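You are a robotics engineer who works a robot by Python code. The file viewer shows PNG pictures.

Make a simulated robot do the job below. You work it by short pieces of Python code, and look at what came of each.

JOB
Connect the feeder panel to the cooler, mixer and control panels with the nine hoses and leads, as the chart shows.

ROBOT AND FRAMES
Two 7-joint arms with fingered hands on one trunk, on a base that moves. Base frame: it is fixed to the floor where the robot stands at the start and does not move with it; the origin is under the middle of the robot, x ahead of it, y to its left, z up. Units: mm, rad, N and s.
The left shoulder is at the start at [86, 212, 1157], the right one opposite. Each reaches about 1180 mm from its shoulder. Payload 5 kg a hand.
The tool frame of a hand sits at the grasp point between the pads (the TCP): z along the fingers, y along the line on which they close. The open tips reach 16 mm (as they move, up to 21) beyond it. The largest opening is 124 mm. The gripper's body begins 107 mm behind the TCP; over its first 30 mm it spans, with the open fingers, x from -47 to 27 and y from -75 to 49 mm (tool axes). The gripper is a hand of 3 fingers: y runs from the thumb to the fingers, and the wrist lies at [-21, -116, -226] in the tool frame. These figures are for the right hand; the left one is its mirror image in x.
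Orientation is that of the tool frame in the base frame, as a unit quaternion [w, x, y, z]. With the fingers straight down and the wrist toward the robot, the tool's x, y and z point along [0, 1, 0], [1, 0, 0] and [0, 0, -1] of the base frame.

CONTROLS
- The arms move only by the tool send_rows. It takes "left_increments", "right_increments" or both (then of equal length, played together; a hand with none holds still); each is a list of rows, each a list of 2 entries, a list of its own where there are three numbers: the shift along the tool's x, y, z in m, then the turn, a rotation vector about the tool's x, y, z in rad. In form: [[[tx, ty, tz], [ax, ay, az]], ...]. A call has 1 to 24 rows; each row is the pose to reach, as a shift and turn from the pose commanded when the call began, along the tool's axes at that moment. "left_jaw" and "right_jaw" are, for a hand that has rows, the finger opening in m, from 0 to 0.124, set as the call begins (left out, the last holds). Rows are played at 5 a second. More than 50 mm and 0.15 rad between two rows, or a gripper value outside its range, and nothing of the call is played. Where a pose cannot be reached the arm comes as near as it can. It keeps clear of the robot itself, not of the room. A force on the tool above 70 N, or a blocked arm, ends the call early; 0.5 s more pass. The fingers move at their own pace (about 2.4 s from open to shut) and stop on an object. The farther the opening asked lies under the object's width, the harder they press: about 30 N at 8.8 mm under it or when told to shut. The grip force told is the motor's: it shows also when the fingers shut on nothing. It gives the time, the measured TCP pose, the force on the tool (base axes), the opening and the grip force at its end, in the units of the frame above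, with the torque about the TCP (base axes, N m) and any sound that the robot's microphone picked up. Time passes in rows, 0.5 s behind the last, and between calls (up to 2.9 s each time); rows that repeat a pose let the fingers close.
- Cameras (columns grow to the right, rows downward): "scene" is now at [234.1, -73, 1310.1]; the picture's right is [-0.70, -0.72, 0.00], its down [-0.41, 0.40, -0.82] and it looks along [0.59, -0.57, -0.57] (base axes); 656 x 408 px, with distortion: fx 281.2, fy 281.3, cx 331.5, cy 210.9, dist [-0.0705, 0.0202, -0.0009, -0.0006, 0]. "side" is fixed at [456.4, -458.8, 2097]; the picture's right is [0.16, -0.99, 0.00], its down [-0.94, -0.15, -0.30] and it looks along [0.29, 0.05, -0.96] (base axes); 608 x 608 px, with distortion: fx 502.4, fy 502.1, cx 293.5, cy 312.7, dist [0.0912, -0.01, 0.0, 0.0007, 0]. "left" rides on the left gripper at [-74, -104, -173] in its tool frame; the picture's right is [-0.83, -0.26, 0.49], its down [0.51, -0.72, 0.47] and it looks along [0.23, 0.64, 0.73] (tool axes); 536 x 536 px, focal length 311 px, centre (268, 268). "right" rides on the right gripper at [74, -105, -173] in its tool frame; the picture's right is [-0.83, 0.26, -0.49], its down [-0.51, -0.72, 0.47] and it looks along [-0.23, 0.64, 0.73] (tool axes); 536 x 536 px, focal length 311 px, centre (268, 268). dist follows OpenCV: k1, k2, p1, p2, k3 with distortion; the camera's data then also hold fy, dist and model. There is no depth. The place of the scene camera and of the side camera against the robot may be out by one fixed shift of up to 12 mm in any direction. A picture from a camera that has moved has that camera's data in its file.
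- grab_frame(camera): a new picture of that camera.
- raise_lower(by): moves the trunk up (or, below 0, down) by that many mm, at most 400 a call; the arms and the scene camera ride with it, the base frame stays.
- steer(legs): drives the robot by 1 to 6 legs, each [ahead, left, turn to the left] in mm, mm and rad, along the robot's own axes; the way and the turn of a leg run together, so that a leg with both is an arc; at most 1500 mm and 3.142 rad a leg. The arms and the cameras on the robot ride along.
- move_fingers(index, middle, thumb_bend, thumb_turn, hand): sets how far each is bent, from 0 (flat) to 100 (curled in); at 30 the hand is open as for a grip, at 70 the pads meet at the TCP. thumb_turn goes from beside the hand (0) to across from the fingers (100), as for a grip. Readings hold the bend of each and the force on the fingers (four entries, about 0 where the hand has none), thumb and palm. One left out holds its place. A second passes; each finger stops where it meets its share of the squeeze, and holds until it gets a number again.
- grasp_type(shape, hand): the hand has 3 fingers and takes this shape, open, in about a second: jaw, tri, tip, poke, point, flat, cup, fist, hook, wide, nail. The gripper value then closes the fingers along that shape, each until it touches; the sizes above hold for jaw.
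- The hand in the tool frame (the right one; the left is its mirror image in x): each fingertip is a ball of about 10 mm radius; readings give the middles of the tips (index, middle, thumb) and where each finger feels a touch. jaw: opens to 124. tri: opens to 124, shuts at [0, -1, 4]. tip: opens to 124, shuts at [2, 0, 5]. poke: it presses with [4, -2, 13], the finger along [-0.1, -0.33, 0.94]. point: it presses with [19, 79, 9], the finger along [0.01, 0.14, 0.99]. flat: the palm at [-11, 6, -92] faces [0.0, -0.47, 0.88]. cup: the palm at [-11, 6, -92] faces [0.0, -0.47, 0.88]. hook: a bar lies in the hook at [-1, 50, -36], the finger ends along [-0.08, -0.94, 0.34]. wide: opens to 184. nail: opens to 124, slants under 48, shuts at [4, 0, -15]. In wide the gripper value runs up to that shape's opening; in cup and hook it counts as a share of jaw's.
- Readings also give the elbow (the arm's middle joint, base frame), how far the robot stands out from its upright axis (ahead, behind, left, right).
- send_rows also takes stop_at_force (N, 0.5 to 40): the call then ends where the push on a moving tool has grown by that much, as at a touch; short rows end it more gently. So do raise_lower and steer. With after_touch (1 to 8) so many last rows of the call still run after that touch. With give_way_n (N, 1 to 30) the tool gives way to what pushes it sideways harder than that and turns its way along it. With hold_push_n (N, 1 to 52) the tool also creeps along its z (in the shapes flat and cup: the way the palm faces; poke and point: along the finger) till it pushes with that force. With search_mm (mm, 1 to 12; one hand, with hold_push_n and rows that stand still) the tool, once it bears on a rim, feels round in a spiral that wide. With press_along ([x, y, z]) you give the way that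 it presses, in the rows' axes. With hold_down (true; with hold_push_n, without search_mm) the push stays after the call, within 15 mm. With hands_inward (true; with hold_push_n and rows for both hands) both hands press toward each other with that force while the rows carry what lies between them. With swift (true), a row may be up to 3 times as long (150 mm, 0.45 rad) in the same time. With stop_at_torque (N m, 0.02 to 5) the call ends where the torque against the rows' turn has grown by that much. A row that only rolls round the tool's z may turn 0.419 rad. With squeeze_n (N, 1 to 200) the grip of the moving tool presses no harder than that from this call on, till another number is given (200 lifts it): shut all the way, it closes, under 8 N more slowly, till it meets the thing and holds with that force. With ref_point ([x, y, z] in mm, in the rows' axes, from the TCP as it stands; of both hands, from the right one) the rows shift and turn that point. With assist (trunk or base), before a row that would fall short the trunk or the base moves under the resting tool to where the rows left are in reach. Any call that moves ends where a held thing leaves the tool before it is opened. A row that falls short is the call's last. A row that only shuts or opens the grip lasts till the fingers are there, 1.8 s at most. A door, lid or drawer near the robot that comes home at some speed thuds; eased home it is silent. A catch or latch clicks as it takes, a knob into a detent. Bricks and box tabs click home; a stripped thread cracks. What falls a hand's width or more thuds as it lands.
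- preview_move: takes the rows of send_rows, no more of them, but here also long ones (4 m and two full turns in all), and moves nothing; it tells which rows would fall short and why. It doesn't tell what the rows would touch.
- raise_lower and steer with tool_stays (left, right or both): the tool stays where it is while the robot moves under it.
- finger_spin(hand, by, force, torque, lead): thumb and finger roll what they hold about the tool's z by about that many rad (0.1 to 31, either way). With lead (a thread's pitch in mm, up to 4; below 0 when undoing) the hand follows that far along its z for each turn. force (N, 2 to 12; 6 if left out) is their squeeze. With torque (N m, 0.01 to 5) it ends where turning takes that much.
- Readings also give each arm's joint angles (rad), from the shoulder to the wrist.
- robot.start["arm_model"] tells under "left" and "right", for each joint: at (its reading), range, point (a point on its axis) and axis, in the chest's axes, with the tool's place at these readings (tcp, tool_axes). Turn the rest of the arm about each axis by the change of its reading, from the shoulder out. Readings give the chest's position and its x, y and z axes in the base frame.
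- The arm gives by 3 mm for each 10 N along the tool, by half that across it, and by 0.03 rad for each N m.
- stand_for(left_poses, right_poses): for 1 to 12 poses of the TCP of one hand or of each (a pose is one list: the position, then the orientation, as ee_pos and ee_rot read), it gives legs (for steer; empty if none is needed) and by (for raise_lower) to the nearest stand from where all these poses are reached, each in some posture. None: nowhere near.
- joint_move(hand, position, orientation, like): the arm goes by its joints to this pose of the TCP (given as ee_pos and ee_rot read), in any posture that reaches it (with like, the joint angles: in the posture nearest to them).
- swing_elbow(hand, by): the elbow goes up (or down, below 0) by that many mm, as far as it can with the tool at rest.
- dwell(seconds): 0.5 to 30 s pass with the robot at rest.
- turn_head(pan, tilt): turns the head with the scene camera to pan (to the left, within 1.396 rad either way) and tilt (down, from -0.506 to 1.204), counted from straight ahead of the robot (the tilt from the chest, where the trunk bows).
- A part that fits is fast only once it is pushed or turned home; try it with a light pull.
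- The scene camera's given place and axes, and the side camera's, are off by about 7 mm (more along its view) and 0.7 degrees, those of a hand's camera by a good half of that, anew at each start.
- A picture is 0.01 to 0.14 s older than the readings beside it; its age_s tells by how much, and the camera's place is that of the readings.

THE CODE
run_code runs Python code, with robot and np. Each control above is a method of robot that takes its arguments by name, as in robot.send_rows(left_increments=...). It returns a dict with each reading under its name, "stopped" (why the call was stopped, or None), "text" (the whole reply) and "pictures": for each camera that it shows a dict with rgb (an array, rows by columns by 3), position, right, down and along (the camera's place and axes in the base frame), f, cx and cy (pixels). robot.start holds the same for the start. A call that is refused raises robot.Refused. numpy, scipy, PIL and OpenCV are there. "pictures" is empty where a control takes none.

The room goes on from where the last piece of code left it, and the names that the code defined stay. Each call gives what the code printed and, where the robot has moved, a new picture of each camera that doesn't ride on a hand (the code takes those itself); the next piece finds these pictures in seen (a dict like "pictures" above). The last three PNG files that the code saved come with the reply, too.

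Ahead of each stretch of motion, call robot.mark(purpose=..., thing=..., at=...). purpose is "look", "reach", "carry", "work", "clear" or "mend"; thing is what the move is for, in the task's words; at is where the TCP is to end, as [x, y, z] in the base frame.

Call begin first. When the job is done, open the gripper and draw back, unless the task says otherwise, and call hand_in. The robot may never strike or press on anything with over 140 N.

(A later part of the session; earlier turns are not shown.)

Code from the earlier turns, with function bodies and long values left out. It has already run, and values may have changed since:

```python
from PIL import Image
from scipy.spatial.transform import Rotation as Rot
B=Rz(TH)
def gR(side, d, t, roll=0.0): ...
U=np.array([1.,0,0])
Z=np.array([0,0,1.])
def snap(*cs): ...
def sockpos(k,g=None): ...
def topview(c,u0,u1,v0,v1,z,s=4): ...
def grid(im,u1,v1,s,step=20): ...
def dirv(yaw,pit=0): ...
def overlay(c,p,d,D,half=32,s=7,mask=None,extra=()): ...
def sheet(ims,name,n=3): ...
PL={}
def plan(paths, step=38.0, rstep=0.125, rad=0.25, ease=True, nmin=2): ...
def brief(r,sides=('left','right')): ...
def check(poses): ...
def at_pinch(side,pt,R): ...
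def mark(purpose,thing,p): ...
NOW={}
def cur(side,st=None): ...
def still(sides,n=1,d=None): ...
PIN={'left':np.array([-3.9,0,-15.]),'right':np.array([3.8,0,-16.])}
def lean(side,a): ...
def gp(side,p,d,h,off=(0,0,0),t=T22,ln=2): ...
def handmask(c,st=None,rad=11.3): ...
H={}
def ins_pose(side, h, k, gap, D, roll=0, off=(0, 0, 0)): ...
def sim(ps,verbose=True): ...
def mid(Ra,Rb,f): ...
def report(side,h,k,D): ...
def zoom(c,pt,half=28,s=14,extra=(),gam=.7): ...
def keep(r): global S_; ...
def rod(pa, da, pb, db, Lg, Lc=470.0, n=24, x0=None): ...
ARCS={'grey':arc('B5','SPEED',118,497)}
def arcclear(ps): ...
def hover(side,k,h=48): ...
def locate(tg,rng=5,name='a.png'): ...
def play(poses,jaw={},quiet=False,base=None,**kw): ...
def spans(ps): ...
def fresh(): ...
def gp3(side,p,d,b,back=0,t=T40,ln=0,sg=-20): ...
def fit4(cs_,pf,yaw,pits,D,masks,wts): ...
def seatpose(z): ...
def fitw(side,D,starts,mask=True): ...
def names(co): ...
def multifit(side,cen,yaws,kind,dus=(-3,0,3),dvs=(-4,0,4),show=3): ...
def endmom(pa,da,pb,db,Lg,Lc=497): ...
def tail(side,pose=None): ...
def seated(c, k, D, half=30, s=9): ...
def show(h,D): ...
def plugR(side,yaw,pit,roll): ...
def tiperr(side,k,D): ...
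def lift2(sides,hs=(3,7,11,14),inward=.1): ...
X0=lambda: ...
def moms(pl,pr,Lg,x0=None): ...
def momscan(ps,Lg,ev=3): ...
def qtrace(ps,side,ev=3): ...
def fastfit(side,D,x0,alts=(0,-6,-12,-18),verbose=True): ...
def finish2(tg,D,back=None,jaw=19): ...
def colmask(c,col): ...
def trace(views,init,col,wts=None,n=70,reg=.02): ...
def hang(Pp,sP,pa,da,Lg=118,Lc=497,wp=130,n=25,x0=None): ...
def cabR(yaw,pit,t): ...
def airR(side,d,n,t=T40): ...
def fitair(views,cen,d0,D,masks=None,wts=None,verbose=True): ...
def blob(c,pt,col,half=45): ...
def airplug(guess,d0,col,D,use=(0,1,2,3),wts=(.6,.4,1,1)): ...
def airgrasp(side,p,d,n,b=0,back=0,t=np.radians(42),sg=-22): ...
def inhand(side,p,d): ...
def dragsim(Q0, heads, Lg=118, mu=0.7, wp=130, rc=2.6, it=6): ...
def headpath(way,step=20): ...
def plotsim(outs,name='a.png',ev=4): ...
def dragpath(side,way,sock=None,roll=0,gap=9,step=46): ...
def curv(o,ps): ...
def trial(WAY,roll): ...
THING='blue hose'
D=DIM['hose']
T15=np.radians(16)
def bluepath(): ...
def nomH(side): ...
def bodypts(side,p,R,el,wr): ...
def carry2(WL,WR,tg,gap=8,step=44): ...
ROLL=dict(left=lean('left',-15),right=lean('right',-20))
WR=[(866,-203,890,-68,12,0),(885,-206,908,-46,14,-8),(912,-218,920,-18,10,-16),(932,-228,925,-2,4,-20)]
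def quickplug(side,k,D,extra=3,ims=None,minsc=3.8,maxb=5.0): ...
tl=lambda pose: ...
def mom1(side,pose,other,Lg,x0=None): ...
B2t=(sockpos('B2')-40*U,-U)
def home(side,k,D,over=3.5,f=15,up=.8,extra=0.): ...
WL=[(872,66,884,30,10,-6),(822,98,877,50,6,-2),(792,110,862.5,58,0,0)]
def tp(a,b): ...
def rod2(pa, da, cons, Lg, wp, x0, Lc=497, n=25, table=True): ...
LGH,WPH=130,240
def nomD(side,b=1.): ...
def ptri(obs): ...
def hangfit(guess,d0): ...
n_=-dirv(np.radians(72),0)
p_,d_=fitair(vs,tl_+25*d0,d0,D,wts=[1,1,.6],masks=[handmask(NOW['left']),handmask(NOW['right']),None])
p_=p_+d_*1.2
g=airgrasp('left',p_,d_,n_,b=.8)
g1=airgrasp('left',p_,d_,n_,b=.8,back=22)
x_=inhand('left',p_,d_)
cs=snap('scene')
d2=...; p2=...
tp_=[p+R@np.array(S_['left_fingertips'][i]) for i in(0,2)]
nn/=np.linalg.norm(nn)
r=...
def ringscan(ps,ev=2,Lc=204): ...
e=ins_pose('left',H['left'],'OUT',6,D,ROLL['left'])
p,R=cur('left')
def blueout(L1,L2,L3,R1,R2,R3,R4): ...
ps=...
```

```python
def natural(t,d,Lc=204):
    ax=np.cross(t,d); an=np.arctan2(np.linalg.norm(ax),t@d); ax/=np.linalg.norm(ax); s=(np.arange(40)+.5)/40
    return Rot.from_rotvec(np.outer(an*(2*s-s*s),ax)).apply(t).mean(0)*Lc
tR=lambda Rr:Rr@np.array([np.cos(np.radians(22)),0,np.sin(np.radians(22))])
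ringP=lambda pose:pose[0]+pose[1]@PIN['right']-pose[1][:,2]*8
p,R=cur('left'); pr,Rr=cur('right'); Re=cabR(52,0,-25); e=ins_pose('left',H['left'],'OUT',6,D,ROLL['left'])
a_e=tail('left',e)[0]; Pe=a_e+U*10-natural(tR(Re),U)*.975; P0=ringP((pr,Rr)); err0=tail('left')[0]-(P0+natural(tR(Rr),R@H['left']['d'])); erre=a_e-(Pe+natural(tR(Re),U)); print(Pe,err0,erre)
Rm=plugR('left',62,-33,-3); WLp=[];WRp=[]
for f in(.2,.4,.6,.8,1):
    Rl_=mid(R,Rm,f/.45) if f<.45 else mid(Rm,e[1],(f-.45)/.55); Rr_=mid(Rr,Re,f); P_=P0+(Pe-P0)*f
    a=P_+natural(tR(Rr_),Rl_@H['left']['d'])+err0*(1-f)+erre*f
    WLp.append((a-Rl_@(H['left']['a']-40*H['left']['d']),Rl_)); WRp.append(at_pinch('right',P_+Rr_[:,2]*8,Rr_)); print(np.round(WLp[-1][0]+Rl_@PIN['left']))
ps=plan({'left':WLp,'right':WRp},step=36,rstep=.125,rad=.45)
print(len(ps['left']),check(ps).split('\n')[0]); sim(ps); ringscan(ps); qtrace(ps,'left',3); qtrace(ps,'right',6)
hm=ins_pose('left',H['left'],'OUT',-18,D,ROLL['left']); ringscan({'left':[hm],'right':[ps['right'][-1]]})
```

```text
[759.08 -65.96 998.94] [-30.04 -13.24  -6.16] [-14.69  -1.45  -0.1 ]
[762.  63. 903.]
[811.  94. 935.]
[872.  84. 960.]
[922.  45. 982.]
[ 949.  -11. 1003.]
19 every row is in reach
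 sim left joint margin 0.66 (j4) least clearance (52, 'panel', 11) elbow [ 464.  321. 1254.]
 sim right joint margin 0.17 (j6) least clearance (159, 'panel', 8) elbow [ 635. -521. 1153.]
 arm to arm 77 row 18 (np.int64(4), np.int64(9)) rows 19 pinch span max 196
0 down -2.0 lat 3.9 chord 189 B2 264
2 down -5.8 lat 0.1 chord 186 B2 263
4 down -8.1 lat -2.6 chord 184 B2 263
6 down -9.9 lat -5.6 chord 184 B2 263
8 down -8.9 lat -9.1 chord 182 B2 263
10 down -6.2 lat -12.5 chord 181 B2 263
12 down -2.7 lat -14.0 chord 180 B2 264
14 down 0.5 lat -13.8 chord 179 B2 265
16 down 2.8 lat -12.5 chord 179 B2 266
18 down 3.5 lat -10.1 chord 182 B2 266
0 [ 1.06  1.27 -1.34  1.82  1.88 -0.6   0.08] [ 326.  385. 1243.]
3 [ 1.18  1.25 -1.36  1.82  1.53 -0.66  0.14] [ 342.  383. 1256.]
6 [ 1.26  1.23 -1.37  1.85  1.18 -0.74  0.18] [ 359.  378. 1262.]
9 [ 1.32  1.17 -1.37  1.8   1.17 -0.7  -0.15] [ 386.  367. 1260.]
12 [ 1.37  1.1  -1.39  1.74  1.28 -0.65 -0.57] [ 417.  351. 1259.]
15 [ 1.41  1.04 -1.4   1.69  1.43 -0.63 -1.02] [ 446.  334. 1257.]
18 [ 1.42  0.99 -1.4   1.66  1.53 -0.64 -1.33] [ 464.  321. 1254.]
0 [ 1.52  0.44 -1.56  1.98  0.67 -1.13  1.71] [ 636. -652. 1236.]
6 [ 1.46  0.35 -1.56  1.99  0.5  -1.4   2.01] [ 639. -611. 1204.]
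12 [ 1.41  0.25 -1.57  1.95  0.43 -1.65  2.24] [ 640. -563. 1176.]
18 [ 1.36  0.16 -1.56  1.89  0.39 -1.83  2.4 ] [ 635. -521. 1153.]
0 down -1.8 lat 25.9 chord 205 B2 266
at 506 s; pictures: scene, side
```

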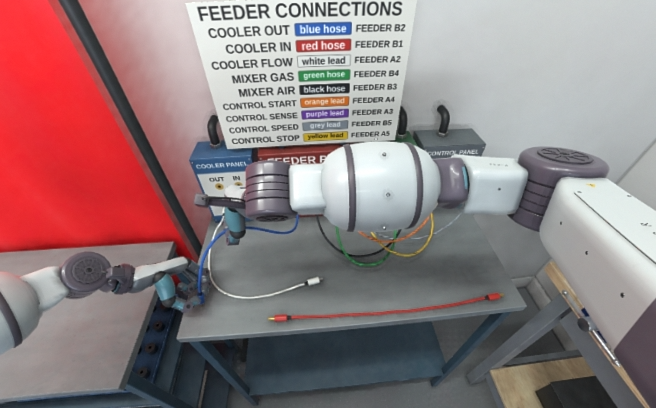

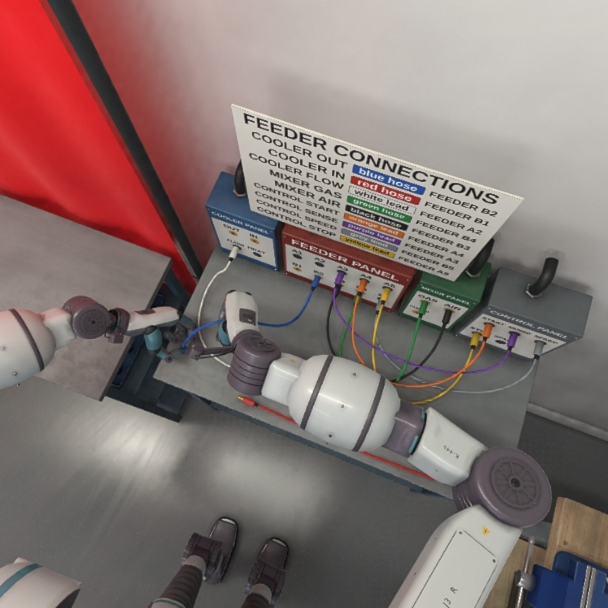

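```python
ROLL['left']=lean('left',-14); e=ins_pose('left',H['left'],'OUT',6,D,ROLL['left'])
Rm=plugR('left',66,-30,-3)
WLp=[at_pinch('left',(752,55,900),mid(R,Rm,.45)),at_pinch('left',(805,75,915),Rm),at_pinch('left',(868,55,955),plugR('left',34,-2,-8)),at_pinch('left',(920,12,992),plugR('left',10,5,-13)),e]
hr=hover('right','reR',48); a=pr+Rr@PIN['right']
WRp=[at_pinch('right',a+[-1,2,-5],Rr),at_pinch('right',a+[-2,-4,0],Rr),at_pinch('right',a+[-6,-50,45],mid(Rr,hr[1],.08)),at_pinch('right',a+[-10,-170,45],mid(Rr,hr[1],.22)),at_pinch('right',a+[-14,-240,30],mid(Rr,hr[1],.3))]
ps=plan({'left':WLp,'right':WRp},step=38,rstep=.125,rad=.45)
print(len(ps['left']),check(ps).split('\n')[0]); sim(ps); arcclear(ps); qtrace(ps,'left',4)
Qx=None
for i,x in enumerate([cur('left')]+ps['left']):
    dn,lt,Qx=mom1('left',x,B2t,LGH,x0=Qx); print(i,'%.1f %.1f'%(dn,lt),np.round(Qx[10]),np.round(([cur('right')]+ps['right'])[i][0]))
ringscan({s_:ps[s_][:6] for s_ in ps},1)
```

```text
21 every row is in reach
 sim left joint margin 0.57 (j4) least clearance (52, 'panel', 11) elbow [ 484.  316. 1303.]
 sim right joint margin 0.27 (j4) least clearance (157, 'panel', 8) elbow [ 549. -815. 1318.]
 arm to arm 108 row 7 (np.int64(9), np.int64(12)) rows 21 pinch span max 373
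 arcs left {}
 arcs right {}
0 [ 1.06  1.27 -1.34  1.83  1.86 -0.59  0.11] [ 325.  385. 1244.]
4 [ 1.2   1.25 -1.39  1.89  1.25 -0.68  0.34] [ 345.  382. 1258.]
8 [ 1.26  1.19 -1.41  1.94  0.79 -0.81  0.36] [ 374.  370. 1251.]
12 [ 1.33  1.14 -1.47  1.94  0.69 -0.77 -0.01] [ 398.  360. 1255.]
16 [ 1.48  1.08 -1.57  1.86  0.88 -0.61 -0.56] [ 433.  346. 1275.]
20 [ 1.63  0.97 -1.67  1.68  1.47 -0.6  -1.21] [ 484.  316. 1303.]
0 14.6 -0.9 [ 704. -160.  941.] [ 775.  -81. 1032.]
1 14.8 -1.2 [ 705. -156.  936.] [ 775.  -81. 1032.]
2 15.1 -1.5 [ 707. -150.  927.] [ 774.  -81. 1030.]
3 15.2 -1.8 [ 710. -143.  918.] [ 774.  -80. 1029.]
4 15.2 -2.1 [ 714. -136.  909.] [ 774.  -80. 1029.]
5 15.0 -2.3 [ 718. -131.  899.] [ 774.  -81. 1029.]
6 14.8 -2.5 [ 722. -127.  890.] [ 773.  -83. 1030.]
7 14.5 -2.8 [ 727. -122.  882.] [ 773.  -85. 1032.]
8 14.2 -3.1 [ 733. -118.  874.] [ 773.  -90. 1037.]
9 13.8 -2.4 [ 735. -115.  870.] [ 772.  -95. 1041.]
10 13.4 -1.6 [ 738. -111.  867.] [ 772. -101. 1047.]
11 12.8 -1.0 [ 740. -108.  867.] [ 771. -108. 1054.]
12 12.2 -0.4 [ 742. -105.  866.] [ 771. -116. 1061.]
13 11.5 0.3 [ 745. -101.  866.] [ 770. -125. 1066.]
14 10.8 1.0 [748. -98. 865.] [ 769. -137. 1071.]
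15 10.5 1.5 [753. -92. 867.] [ 769. -159. 1075.]
16 10.5 1.9 [759. -87. 869.] [ 768. -189. 1077.]
17 10.4 2.4 [766. -81. 871.] [ 767. -222. 1077.]
18 10.3 3.0 [774. -76. 873.] [ 766. -251. 1075.]
19 10.7 2.8 [781. -72. 880.] [ 764. -287. 1071.]
20 10.9 2.9 [786. -68. 886.] [ 763. -314. 1065.]
21 11.0 2.9 [789. -67. 889.] [ 762. -327. 1062.]
0 down -1.4 lat 4.6 chord 191 B2 264
1 down -3.4 lat 2.5 chord 190 B2 263
2 down -4.4 lat 1.3 chord 190 B2 263
3 down -4.9 lat 0.6 chord 191 B2 263
4 down -5.4 lat 0.4 chord 193 B2 263
5 down -5.9 lat 1.3 chord 196 B2 263
at 506 s; pictures: scene, side
```

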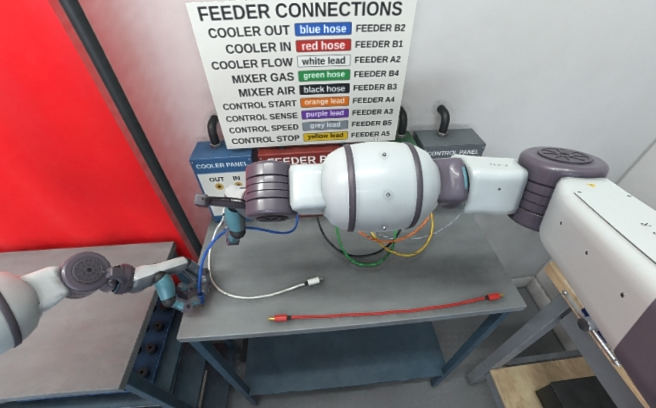

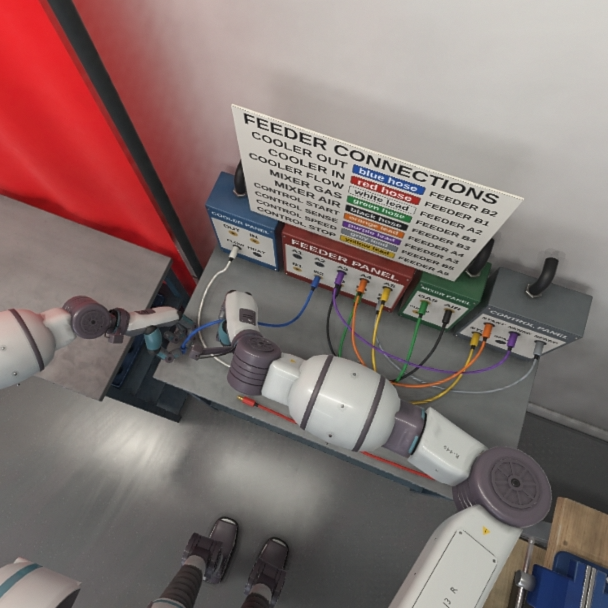

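```python
ROLL['left']=lean('left',-10); e=ins_pose('left',H['left'],'OUT',6,D,ROLL['left']); Re=cabR(68,0,-25)
a_e=tail('left',e)[0]; Pe=a_e-natural(tR(Re),U)*.985; erre=a_e-(Pe+natural(tR(Re),U)); print(Pe)
Rm=plugR('left',66,-33,-3); WLp=[];WRp=[]
for f in(.2,.4,.6,.8,1):
    Rl_=mid(R,Rm,f/.45) if f<.45 else mid(Rm,e[1],(f-.45)/.55); Rr_=mid(Rr,Re,f); P_=P0+(Pe-P0)*f
    a=P_+natural(tR(Rr_),Rl_@H['left']['d'])+err0*(1-f)**2+erre*f
    WLp.append((a-Rl_@(H['left']['a']-40*H['left']['d']),Rl_)); WRp.append(at_pinch('right',P_+Rr_[:,2]*8,Rr_)); print(np.round(WLp[-1][0]+Rl_@PIN['left']))
ps=plan({'left':WLp,'right':WRp},step=36,rstep=.125,rad=.45)
print(len(ps['left']),check(ps).split('\n')[0]); sim(ps); ringscan(ps); qtrace(ps,'right',9)
FOLLOW={}
_play=play
def play(poses,jaw={},quiet=False,base=None,**kw):
    poses=dict(poses)
    for f_,m_ in FOLLOW.items():
        if m_ in poses and f_ not in poses:
            t0=tail(m_)[0]; q,Rq=cur(f_); poses[f_]=[(q+tail(m_,x)[0]-t0,Rq) for x in poses[m_]]
    return _play(poses,jaw,quiet,base,**kw)
```

```text
[757.77 -81.06 998.65]
[762.  63. 905.]
[808.  96. 937.]
[870.  88. 962.]
[922.  48. 984.]
[ 949.  -11. 1003.]
19 every row is in reach
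 sim left joint margin 0.64 (j4) least clearance (52, 'panel', 11) elbow [ 469.  320. 1261.]
 sim right joint margin 0.41 (j6) least clearance (158, 'panel', 8) elbow [ 633. -580. 1168.]
 arm to arm 85 row 18 (np.int64(8), np.int64(13)) rows 19 pinch span max 202
0 down -1.9 lat 3.7 chord 189 B2 263
2 down -5.0 lat -0.2 chord 187 B2 262
4 down -6.3 lat -2.5 chord 187 B2 261
6 down -6.7 lat -4.9 chord 189 B2 260
8 down -4.4 lat -6.8 chord 190 B2 259
10 down -1.9 lat -7.6 chord 190 B2 258
12 down 0.2 lat -7.0 chord 190 B2 258
14 down 1.5 lat -5.8 chord 189 B2 258
16 down 2.2 lat -4.7 chord 187 B2 258
18 down 2.1 lat -2.0 chord 189 B2 258
0 [ 1.52  0.44 -1.56  1.98  0.67 -1.12  1.7 ] [ 635. -653. 1236.]
9 [ 1.44  0.36 -1.57  2.    0.48 -1.39  2.01] [ 636. -616. 1197.]
18 [ 1.39  0.28 -1.58  1.97  0.4  -1.6   2.2 ] [ 633. -580. 1168.]
at 506 s; pictures: scene, side
```

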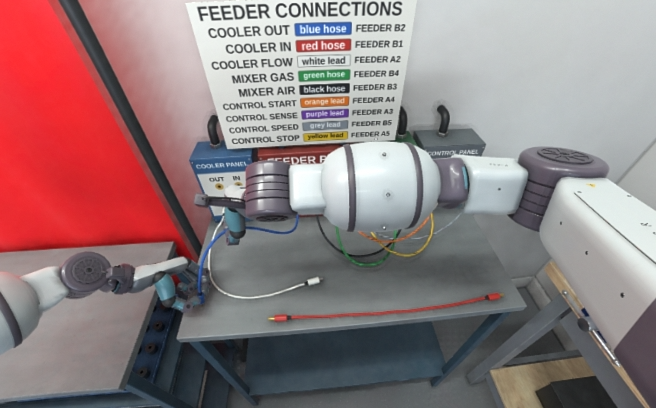

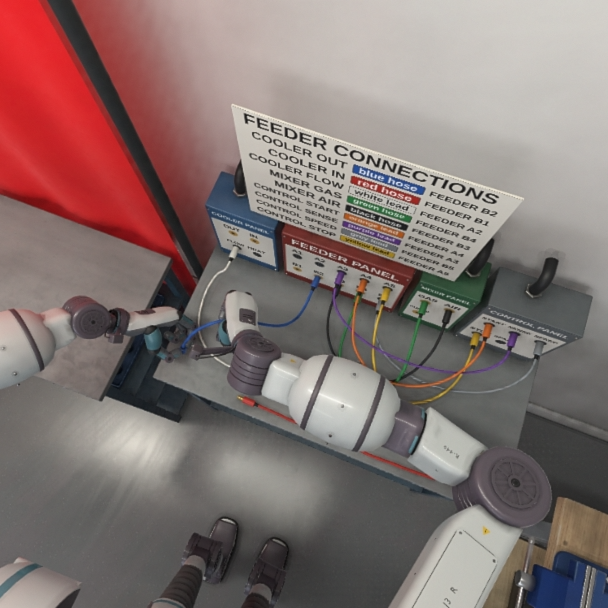

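```python
mark('carry',THING,ps['left'][-1][0]); r=play(ps); ims=[]; ok=False
if not r['stopped']:
    FOLLOW={'right':'left'}
    try: ok=quickplug('left','OUT',D,ims=ims,extra=1,maxb=5.3)
    finally: FOLLOW={}
print(ok)
if ims: sheet([show(h,D) for h in ims],'a.png')
```

```text
t 510.7 stopped None {}
  >> left joints allow a turn about the tool's z of: [2.967, -1.745]
  >> right joints allow a turn about the tool's z of: [1.047, -6.283]
  left pinch [ 947.83  -11.22 1002.71] F [-0.97  0.71 -0.4 ] gap 7.4 grip 29.4 ff [25.3, 0.0, 0.0, 0.1, 24.9, 0.0] elb [ 471.  318. 1259.] q [ 1.46  0.98 -1.44  1.67  1.49 -0.66 -1.29]
  right pinch [759.13 -79.3  992.01] F [1.68 0.27 0.1 ] gap 0.0 grip 15.2 ff [0.0, 0.0, 0.0, 0.0, 0.0, 0.0] elb [ 633. -584. 1167.] q [ 1.38  0.29 -1.58  1.98  0.4  -1.6   2.2 ]
left s -24.5 y 0.4 below 1.6 slant 40.4 yaw 0.1 scores [(40, np.float64(5.6)), (40, np.float64(5.6)), (40, np.float64(5.6))]
  left OUT tip-socket [-6.51 -1.6  -0.91] yaw -1.7 pitch -0.1
t 513.1 stopped stopped in row 5 (left hand): the force on the tool changed by as much as was asked; the commanded pose now lies on the row's line, as far along as the tool got {}
  >> left joints allow a turn about the tool's z of: [2.967, -1.745]
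  >> right joints allow a turn about the tool's z of: [1.047, -6.283]
  >> stopped in row 5 (left hand): the force on the tool changed by as much as was asked; the commanded pose now lies on the row's line, as far along as the tool got
  left pinch [ 959.47  -10.32 1002.32] F [-1.77 -4.07  0.8 ] gap 6.9 grip 29.6 ff [28.8, 0.1, 0.0, 0.0, 26.1, 0.0] elb [ 474.  316. 1258.] q [ 1.45  0.97 -1.43  1.64  1.48 -0.65 -1.27]
  right pinch [771.49 -79.88 993.51] F [ 0.8  1.  -0.4] gap 0.0 grip 15.1 ff [0.0, 0.1, 0.1, 0.1, 0.0, 0.0] elb [ 634. -582. 1169.] q [ 1.39  0.29 -1.57  1.96  0.4  -1.58  2.18]
  left OUT tip-socket [ 5.12  0.32 -0.98] yaw -0.2 pitch 0.4
left s -24.5 y 1.2 below 1.7 slant 38.1 yaw 0.0 scores [(38, np.float64(5.3)), (37, np.float64(5.3)), (38, np.float64(5.3))]
  left OUT tip-socket [ 5.2  -0.13 -0.14] yaw -0.6 pitch 2.7
t 515.6 stopped None {'heard': 'snap'}
  >> left joints allow a turn about the tool's z of: [2.967, -1.745]
  >> right joints allow a turn about the tool's z of: [1.222, -6.283]
  >> heard: snap
  left pinch [ 970.82  -11.67 1003.47] F [-8.53 -4.03 -1.7 ] gap 8.1 grip 30.0 ff [30.7, 0.0, 0.1, 0.1, 27.4, 0.1] elb [ 485.  305. 1258.] q [ 1.45  0.95 -1.43  1.61  1.49 -0.65 -1.3 ]
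  right pinch [785.96 -78.91 995.19] F [ 0.44 -0.62  0.4 ] gap 0.0 grip 15.0 ff [0.0, 0.0, 0.0, 0.1, 0.0, 0.0] elb [ 632. -581. 1171.] q [ 1.39  0.29 -1.56  1.92  0.41 -1.56  2.16]
  left OUT tip-socket [16.55 -1.67  1.22] yaw -0.9 pitch 3.0
True
at 516 s; pictures: scene, side, a.png
```

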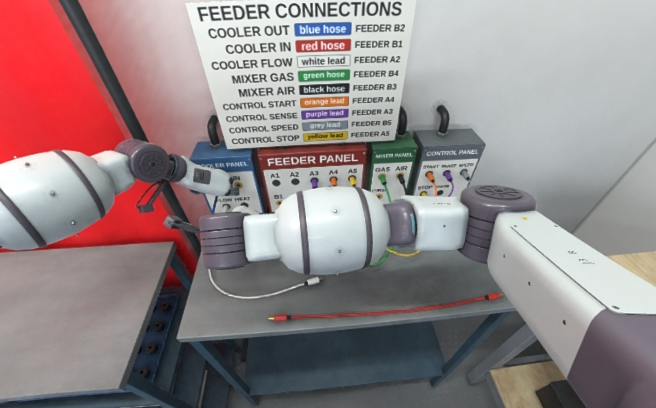

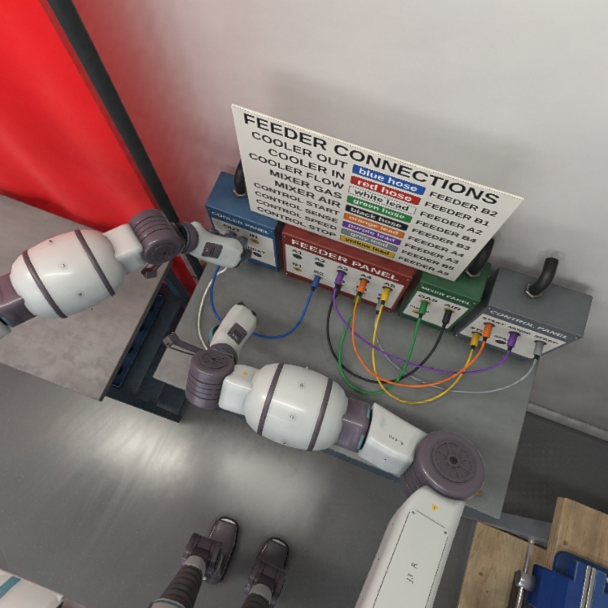

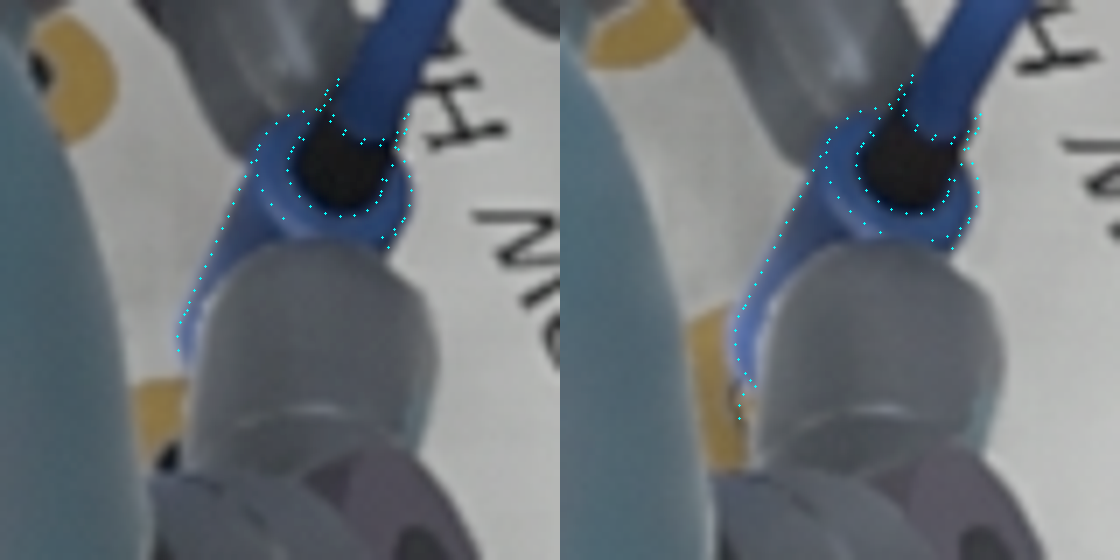

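```python
def tugcheck(side,k):
    p,R=cur(side); F=(B.T@np.array(S_[side+'_wrist_force']))[0]; L=(2.5-F)/1.8
    mark('work',THING,p-U*L); r=play({side:[(p-U*L*a,R) for a in(.5,.9,1,1)]}); H[side]=fastfit(side,D,H[side]['x'],alts=(0,-4),verbose=False); report(side,H[side],k,D)
    return not r['stopped'] and tiperr(side,k,D)[0]>D['Lp']-2.6
ok=tugcheck('left','OUT'); print('stayed home',ok)
if ok:
    p,R=cur('left'); mark('clear',THING,p+[-30,10,55])
    r=play({'left':[(p+U*2.5,R)]},jaw=dict(left=21),quiet=True)
    if r['left_finger_gap']<16: r=keep(robot.send_rows(**still(('left',),1)))
    print(r['left_finger_gap']); p,R=cur('left'); pr,Rr=cur('right'); up=np.cross(U,R[:,1]); up*=np.sign(up[2])
    ps=plan({'left':[(p-U*26+up*55,R)],'right':[at_pinch('right',(790,-80,925),cabR(78,8,-25))]},step=20); sim(ps); r=play(ps)
    sheet([seated(NOW['left'],'OUT',D),NOW['left']['rgb'],NOW['right']['rgb']],'a.png')
```

```text
t 516.5 stopped None {}
  >> left joints allow a turn about the tool's z of: [2.967, -1.745]
  left pinch [ 970.48  -11.38 1003.03] F [ 1.88 -2.04  0.2 ] gap 7.8 grip 29.7 ff [28.0, 0.0, 0.0, 0.1, 25.4, 0.0] elb [ 482.  311. 1258.] q [ 1.45  0.95 -1.43  1.62  1.48 -0.65 -1.29]
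  left OUT tip-socket [15.14 -0.03 -0.49] yaw 0.6 pitch 1.3
stayed home True
22.4
 sim left joint margin 0.78 (j4) least clearance (35, 'panel', 11) elbow [ 466.  324. 1280.]
 sim right joint margin 0.51 (j6) least clearance (94, 'table', 11) elbow [ 604. -626. 1136.]
 arm to arm 85 row 0 (np.int64(8), np.int64(13)) rows 5 pinch span max 213
t 519.6 stopped None {}
  >> left joints allow a turn about the tool's z of: [3.142, -1.92]
  >> right joints allow a turn about the tool's z of: [1.745, -6.283]
  left pinch [ 945.83  -19.79 1056.22] F [0.63 0.86 0.  ] gap 22.4 grip 0.0 ff [0.0, 0.0, 0.0, 0.0, 0.0, 0.0] elb [ 467.  323. 1277.] q [ 1.5   1.   -1.4   1.74  1.43 -0.71 -1.18]
  right pinch [792.14 -79.98 925.39] F [2.36 0.93 0.7 ] gap 0.0 grip 15.6 ff [0.0, 0.0, 0.0, 0.1, 0.0, 0.0] elb [ 604. -628. 1134.] q [ 1.29  0.38 -1.61  1.88  0.26 -1.2   2.13]
OUT offset [-1.31  0.07 -0.09] [0.72 2.05] -554
at 520 s; pictures: scene, side, a.png
```

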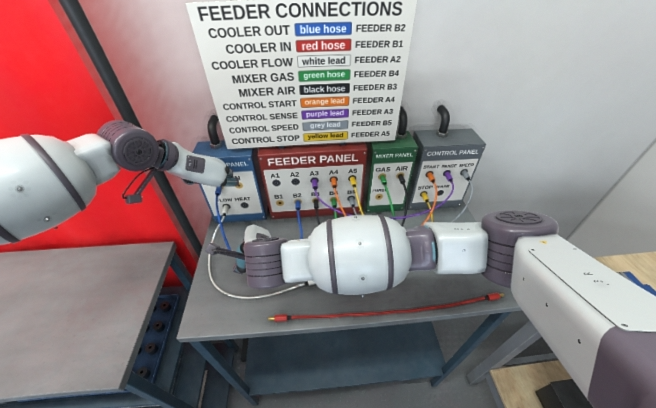

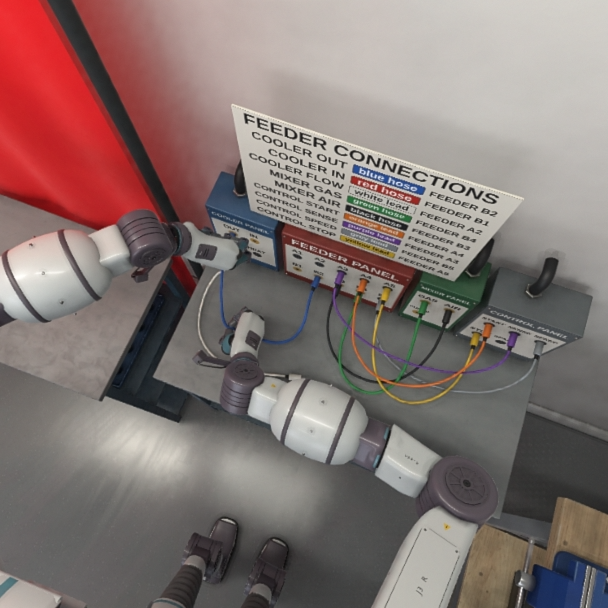

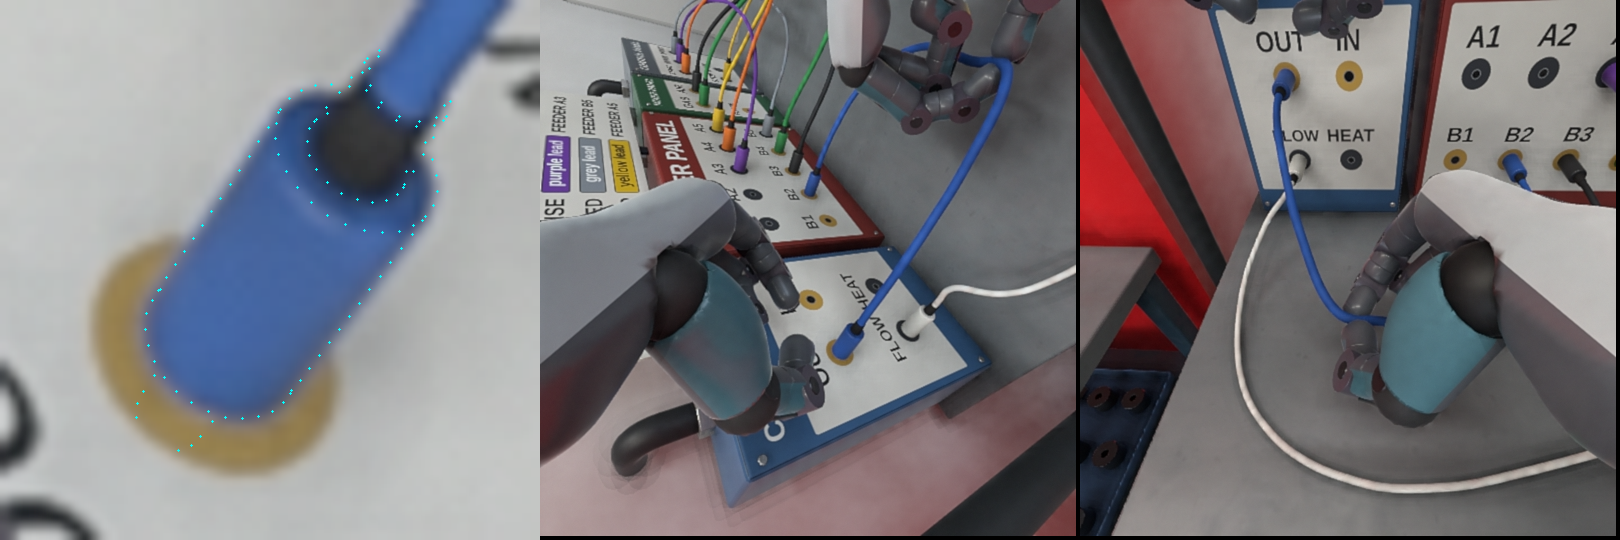

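```python
mark('clear',THING,cur('right')[0]+Z*70)
r=keep(robot.send_rows(**still(('right',),1),right_jaw=.024)); brief(r,['right'])
THING='red hose'
PL['reL']=(np.array([649.3,-181+15,857.4]),dirv(np.radians(89),0)); PL['reR']=(np.array([651.,-728.5-15,857.4]),dirv(np.radians(-86),0))
SG=-18.; hl=gp('left',*PL['reL'],48,t=T15,ln=4); SG=-22.; hr=hover('right','reR',48); p,R=cur('left'); pr,Rr=cur('right'); a=pr+Rr@PIN['right']
ps=plan({'left':[at_pinch('left',(925,-12,1068),mid(R,hl[1],.06)),at_pinch('left',(800,-20,1060),mid(R,hl[1],.4)),at_pinch('left',(665,-165,960),mid(R,hl[1],.92)),hl],
         'right':[at_pinch('right',a-Rr[:,2]*75,Rr),at_pinch('right',(760,-400,1060),mid(Rr,hr[1],.45)),at_pinch('right',(660,-705,960),mid(Rr,hr[1],.93)),hr]},step=46,rstep=.135,rad=.4)
print(len(ps['left']),check(ps)); sim(ps); arcclear(ps); qtrace(ps,'left',4); qtrace(ps,'right',4)
Image.fromarray(NOW['right']['rgb']).save('a.png')
```

```text
t 521.1 stopped None {}
  >> right joints allow a turn about the tool's z of: [1.571, -6.283]
  right pinch [790.59 -80.06 925.98] F [0.76 0.27 0.5 ] gap 24.2 grip 0.1 ff [0.0, 0.0, 0.0, 0.1, 0.1, 0.0] elb [ 604. -628. 1134.] q [ 1.29  0.38 -1.61  1.88  0.26 -1.2   2.13]
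19 every row is in reach
left fingertips at the last pose, as now bent (base frame): [[615.0, -325.0, 900.0], [589.0, -314.0, 944.0], [573.0, -314.0, 899.0]]
right fingertips at the last pose, as now bent (base frame): [[498.0, -847.0, 897.0], [471.0, -828.0, 938.0], [454.0, -840.0, 896.0]]
 sim left joint margin 0.13 (j4) least clearance (67, 'panel', 11) elbow [ 449.  221. 1065.]
 sim right joint margin 0.11 (j4) least clearance (68, 'table', 11) elbow [ 332. -945. 1299.]
 arm to arm 111 row 0 (np.int64(8), np.int64(8)) rows 19 pinch span max 538
 arcs left {}
 arcs right {}
0 [ 1.5   1.02 -1.4   1.76  1.4  -0.71 -1.12] [ 460.  329. 1279.]
4 [ 1.44  1.13 -1.38  2.    1.01 -0.74 -0.48] [ 414.  356. 1280.]
8 [ 1.32  1.16 -1.32  2.22  0.64 -0.94  0.13] [ 391.  363. 1261.]
12 [ 1.16  0.99 -1.31  2.37  0.33 -1.4   0.72] [ 431.  319. 1189.]
16 [ 1.    0.75 -1.34  2.36  0.14 -1.79  1.13] [ 459.  240. 1094.]
18 [ 0.93  0.7  -1.37  2.31  0.07 -1.81  1.22] [ 449.  221. 1065.]
0 [ 1.32  0.42 -1.6   1.93  0.29 -1.22  2.12] [ 604. -642. 1148.]
4 [ 1.5   0.67 -1.61  2.18  0.52 -1.36  1.9 ] [ 584. -751. 1240.]
8 [ 1.64  0.94 -1.69  2.31  0.61 -1.45  1.59] [ 514. -847. 1303.]
12 [ 1.65  1.2  -1.85  2.4   0.42 -1.46  1.32] [ 408. -918. 1316.]
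16 [ 1.56  1.39 -2.01  2.36  0.09 -1.41  1.15] [ 318. -951. 1314.]
18 [ 1.49  1.35 -2.06  2.29 -0.02 -1.42  1.19] [ 332. -945. 1299.]
at 521 s; pictures: scene, side, a.png
```

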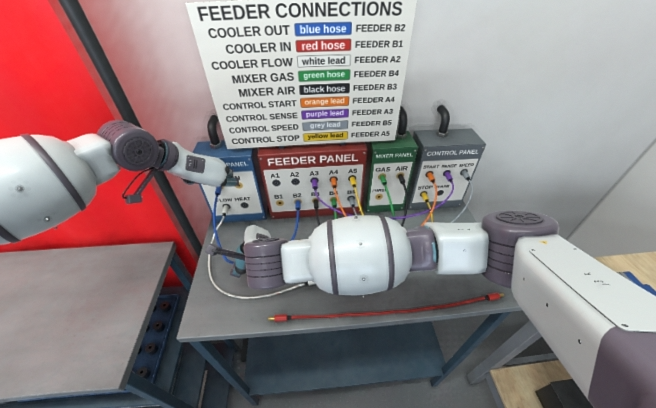

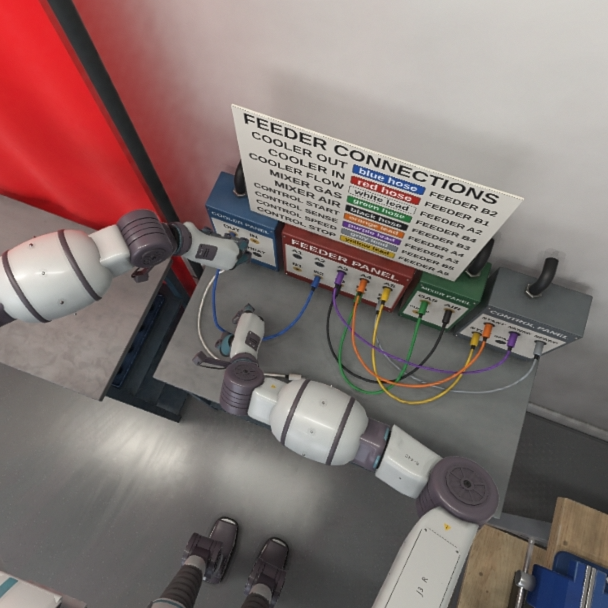

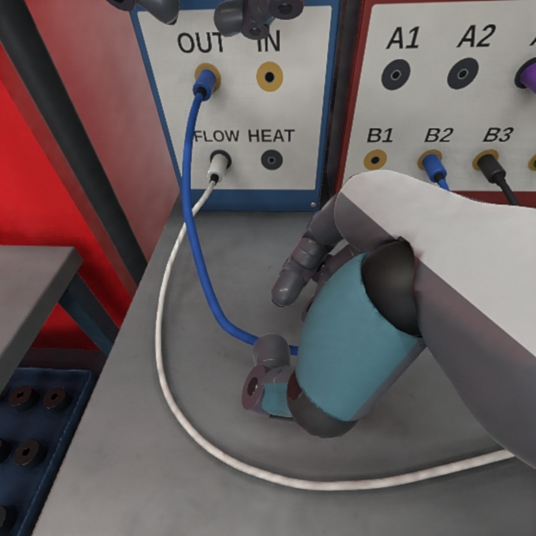

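```python
mark('reach',THING,hr[0]); r=play(ps,jaw=dict(left=23,right=23))
locate(dict(left='reL',right='reR'),rng=4)
cs=snap('scene','side')
a=grid(topview(cs['scene'],600,1000,-400,200,857,1.5),1000,200,1.5,50); b=grid(topview(cs['side'],600,1000,-400,200,857,1.5),1000,200,1.5,50)
Image.fromarray(np.hstack([a,b])).save('b.png'); Image.fromarray(np.hstack([NOW['left']['rgb'],NOW['right']['rgb']])).save('c.png')
```

```text
t 526.2 stopped None {}
  >> left joints allow a turn about the tool's z of: [4.887, -0.175]
  >> right joints allow a turn about the tool's z of: [0.698, -4.363]
  left pinch [ 651.82 -185.48  899.32] F [ 0.29  0.06 -0.5 ] gap 22.3 grip 0.1 ff [0.0, 0.0, 0.1, 0.1, 0.0, 0.0] elb [ 455.  219. 1067.] q [ 0.94  0.7  -1.37  2.31  0.08 -1.81  1.22]
  right pinch [ 646.56 -718.17  896.22] F [0.39 1.01 0.1 ] gap 23.5 grip 0.1 ff [0.0, 0.1, 0.1, 0.1, 0.0, 0.0] elb [ 335. -946. 1297.] q [ 1.5   1.34 -2.08  2.3  -0.03 -1.44  1.2 ]
reL [ 649.76 -181.86  857.4 ] yaw 89.1 moved [ 0.72 -0.86] score 4.68
reR [ 650.18 -727.92  857.4 ] yaw -87.6 moved [0.22 0.62] score 4.56
at 526 s; pictures: scene, side, a.png, b.png, c.png
```

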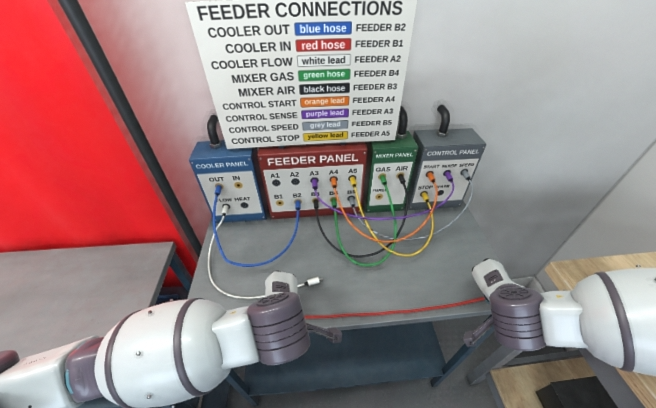

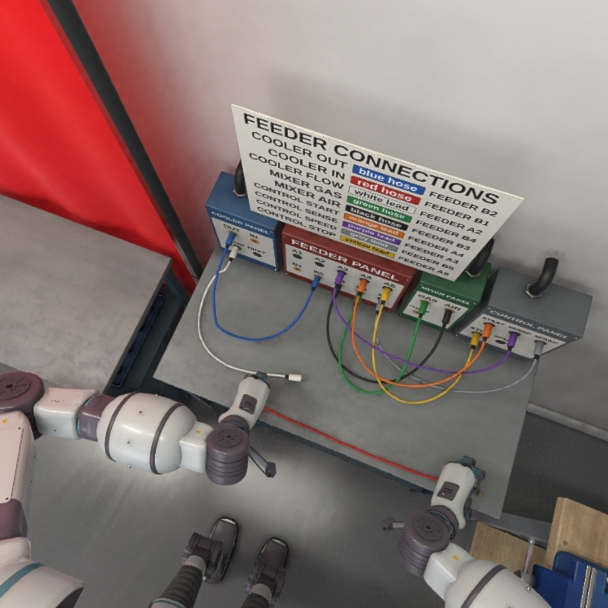

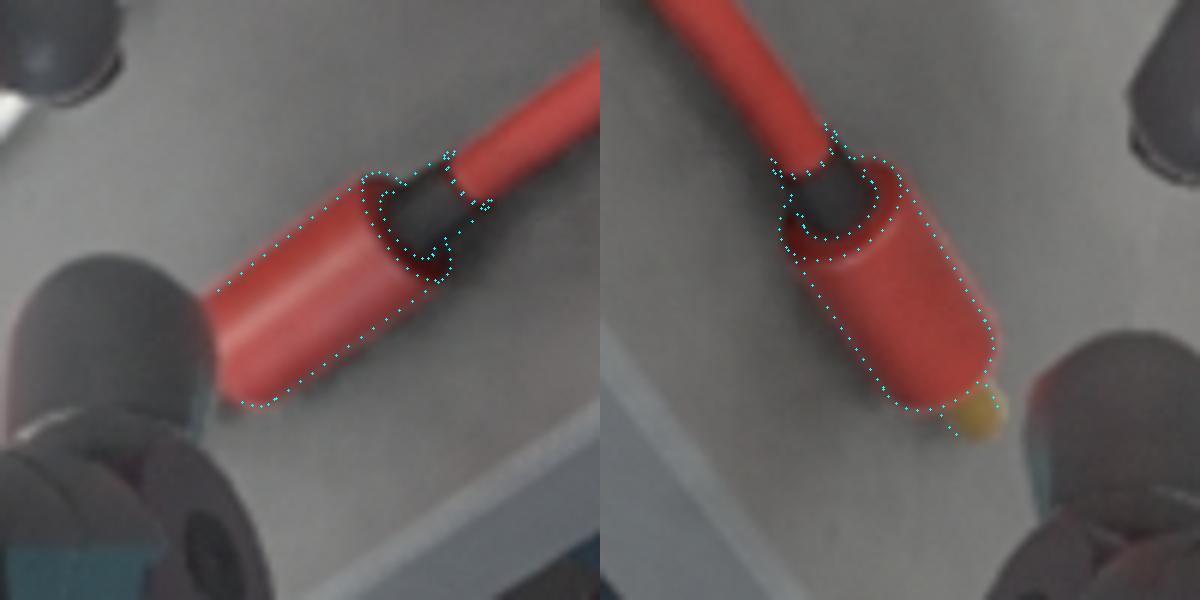

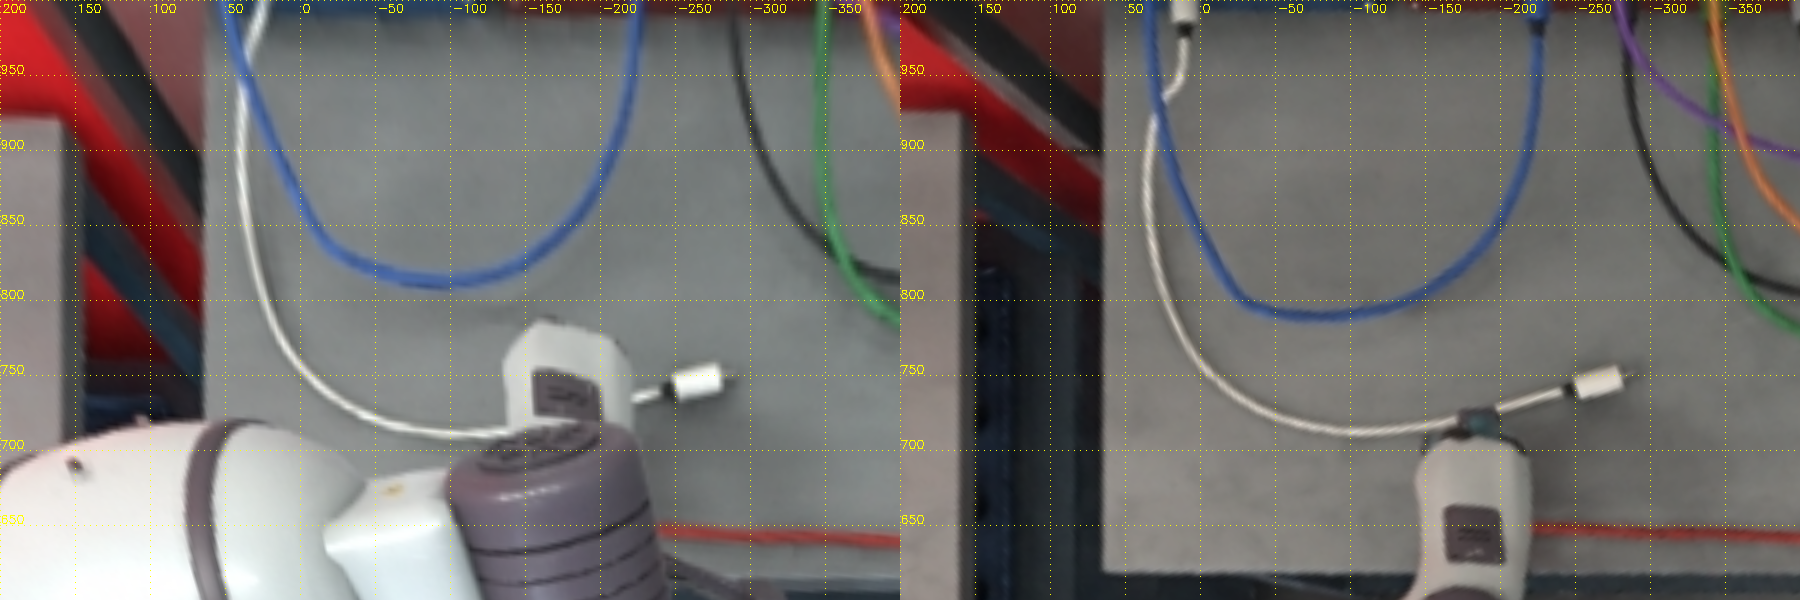

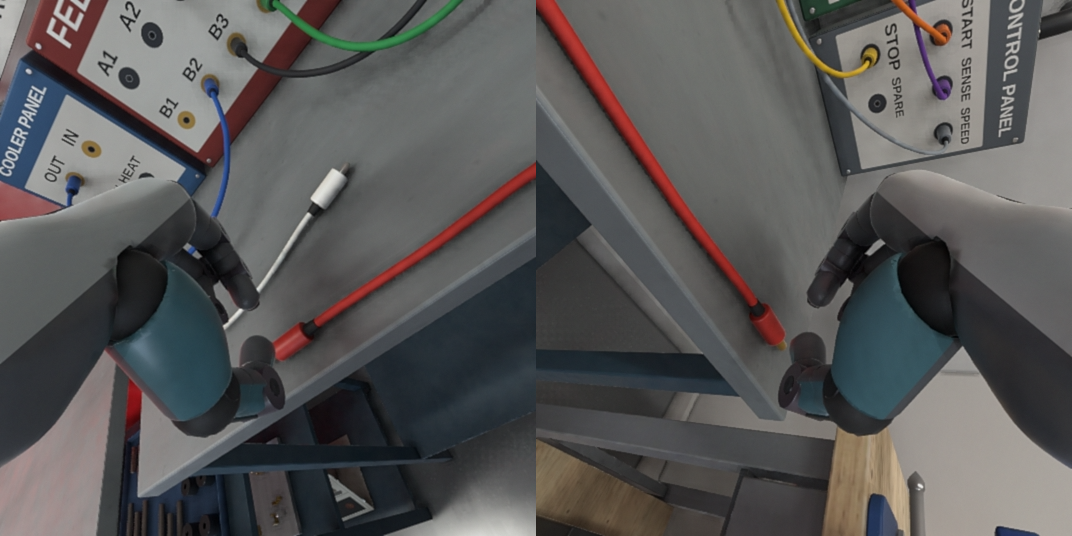

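```python
QBl=trace([cs['scene'],cs['side']],[sockpos('B2')-40*U,(880,-218,900),(815,-175,885),(785,-100,885),(795,-35,905),(870,-12,965),sockpos('OUT')-40*U],'blue'); ARCS['blue']=QBl[::3]; print(np.round(QBl[::7]))
B1t=(sockpos('B1')-40*U,-U)
for u in(700,730,760):
  for yw in(65,75,85):
    d=dirv(np.radians(yw),0); a1=np.array([u,168,857.4])-40*d; Q=rod(a1,-d,*B1t,130,497); t_=(Q[1]-Q[0])/np.linalg.norm(Q[1]-Q[0]); k_=2*(t_+d)/(497/24)*1000
    print(u,yw,'lat %.1f'%np.cross(-d,k_)[2],np.round(Q[np.argmin(Q[:,0])]),end=' | ')
  print()
def nomU(side,t):
    R=gR(side,U,t,0); tcp=-R@PIN[side]; return dict(a=R.T@(np.array([18.,0,-3.6])-tcp),d=R.T@U)
H['left']=nomU('left',T15); H['right']=nomH('right'); ROLL['right']=lean('right',-12)
def redpath():
    w={'left':[at_pinch('left',x[:3],plugR('left',*x[3:])) for x in WL],'right':[at_pinch('right',x[:3],plugR('right',*x[3:])) for x in WR]+[ins_pose('right',H['right'],'B1',7,D,ROLL['right'])]}
    return plan(w,step=44,rstep=.13,rad=.45)
WL=[(655,-140,900,78,15,4),(668,45,920,68,20,4),(700,135,910,64,17,4),(728,152,890,68,10,4),(738,152,876,72,4,4),(740,151,869,73,1,4)]
WR=[(660,-650,902,-76,15,2),(698,-425,928,-64,22,0),(775,-255,948,-46,24,-4),(870,-190,946,-18,15,-9),(925,-177,929,-3,5,-12)]
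ps=redpath(); print(len(ps['left']),check(ps).split('\n')[0]); sim(ps); arcclear(ps); spans(ps); momscan(ps,150,2); qtrace(ps,'right',4)
```

```text
[[ 953. -231.  923.]
 [ 903. -227.  914.]
 [ 855. -211.  902.]
 [ 815. -181.  894.]
 [ 790. -137.  895.]
 [ 780.  -89.  904.]
 [ 787.  -50.  919.]
 [ 817.  -26.  943.]
 [ 865.  -13.  970.]
 [ 916.   -8.  989.]]
700 65 lat 6.0 [667.  51. 854.] | 700 75 lat 2.3 [678.  48. 854.] | 700 85 lat -0.9 [690.  25. 854.] | 
730 65 lat 3.1 [688.  32. 854.] | 730 75 lat -0.1 [698.   8. 853.] | 730 85 lat -2.9 [708. -15. 853.] | 
760 65 lat 0.8 [706.  -7. 853.] | 760 75 lat -2.1 [714. -31. 853.] | 760 85 lat -4.6 [723. -34. 853.] | 
20 every row is in reach
 sim left joint margin 0.13 (j4) least clearance (45, 'ltable', 11) elbow [ 296.  398. 1272.]
 sim right joint margin 0.03 (j6) least clearance (51, 'panel', 11) elbow [ 672. -587. 1361.]
 arm to arm 179 row 10 (np.int64(9), np.int64(5)) rows 20 pinch span max 527
 arcs left {}
 arcs right {'blue': (13, 19, 12)}
tail spans [488, 480, 472, 465, 458, 451, 443, 432, 419, 404, 389, 375, 364, 357, 353, 351, 353, 357, 364, 368]
1 down/lat L 2.9 -2.0  R 2.9 -1.8 apex [ 610. -418.  853.] span 480
3 down/lat L 1.5 -2.4  R 2.0 -2.4 apex [ 595. -345.  853.] span 465
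5 down/lat L 1.6 -2.6  R 2.1 -2.8 apex [ 591. -271.  853.] span 451
7 down/lat L 1.5 -3.2  R 2.3 -3.6 apex [ 588. -202.  853.] span 432
9 down/lat L 1.7 -4.4  R 3.0 -4.7 apex [ 587. -147.  853.] span 404
11 down/lat L 1.6 -5.3  R 3.5 -5.7 apex [ 597. -107.  853.] span 375
13 down/lat L 1.6 -5.4  R 4.3 -5.2 apex [621. -94. 854.] span 357
15 down/lat L 1.9 -4.7  R 4.6 -3.8 apex [651. -96. 855.] span 351
17 down/lat L 2.1 -3.5  R 5.4 -1.7 apex [ 688. -103.  856.] span 357
19 down/lat L 2.5 -2.2  R 6.1 -0.5 apex [ 715. -108.  858.] span 368
0 [ 1.49  1.29 -2.09  2.31 -0.06 -1.5   1.17] [ 357. -937. 1289.]
4 [ 1.47  0.9  -2.09  2.31 -0.09 -1.86  0.99] [ 507. -838. 1232.]
8 [ 1.48  0.54 -2.01  2.19 -0.   -1.95  0.84] [ 606. -701. 1206.]
12 [ 1.57  0.36 -1.97  2.    0.09 -1.62  0.64] [ 650. -618. 1238.]
16 [ 1.71  0.38 -1.99  1.77  0.35 -0.87  0.33] [ 658. -628. 1300.]
19 [ 1.86  0.28 -2.16  1.53  0.84 -0.44  0.  ] [ 672. -587. 1361.]
at 526 s; pictures: scene, side
```

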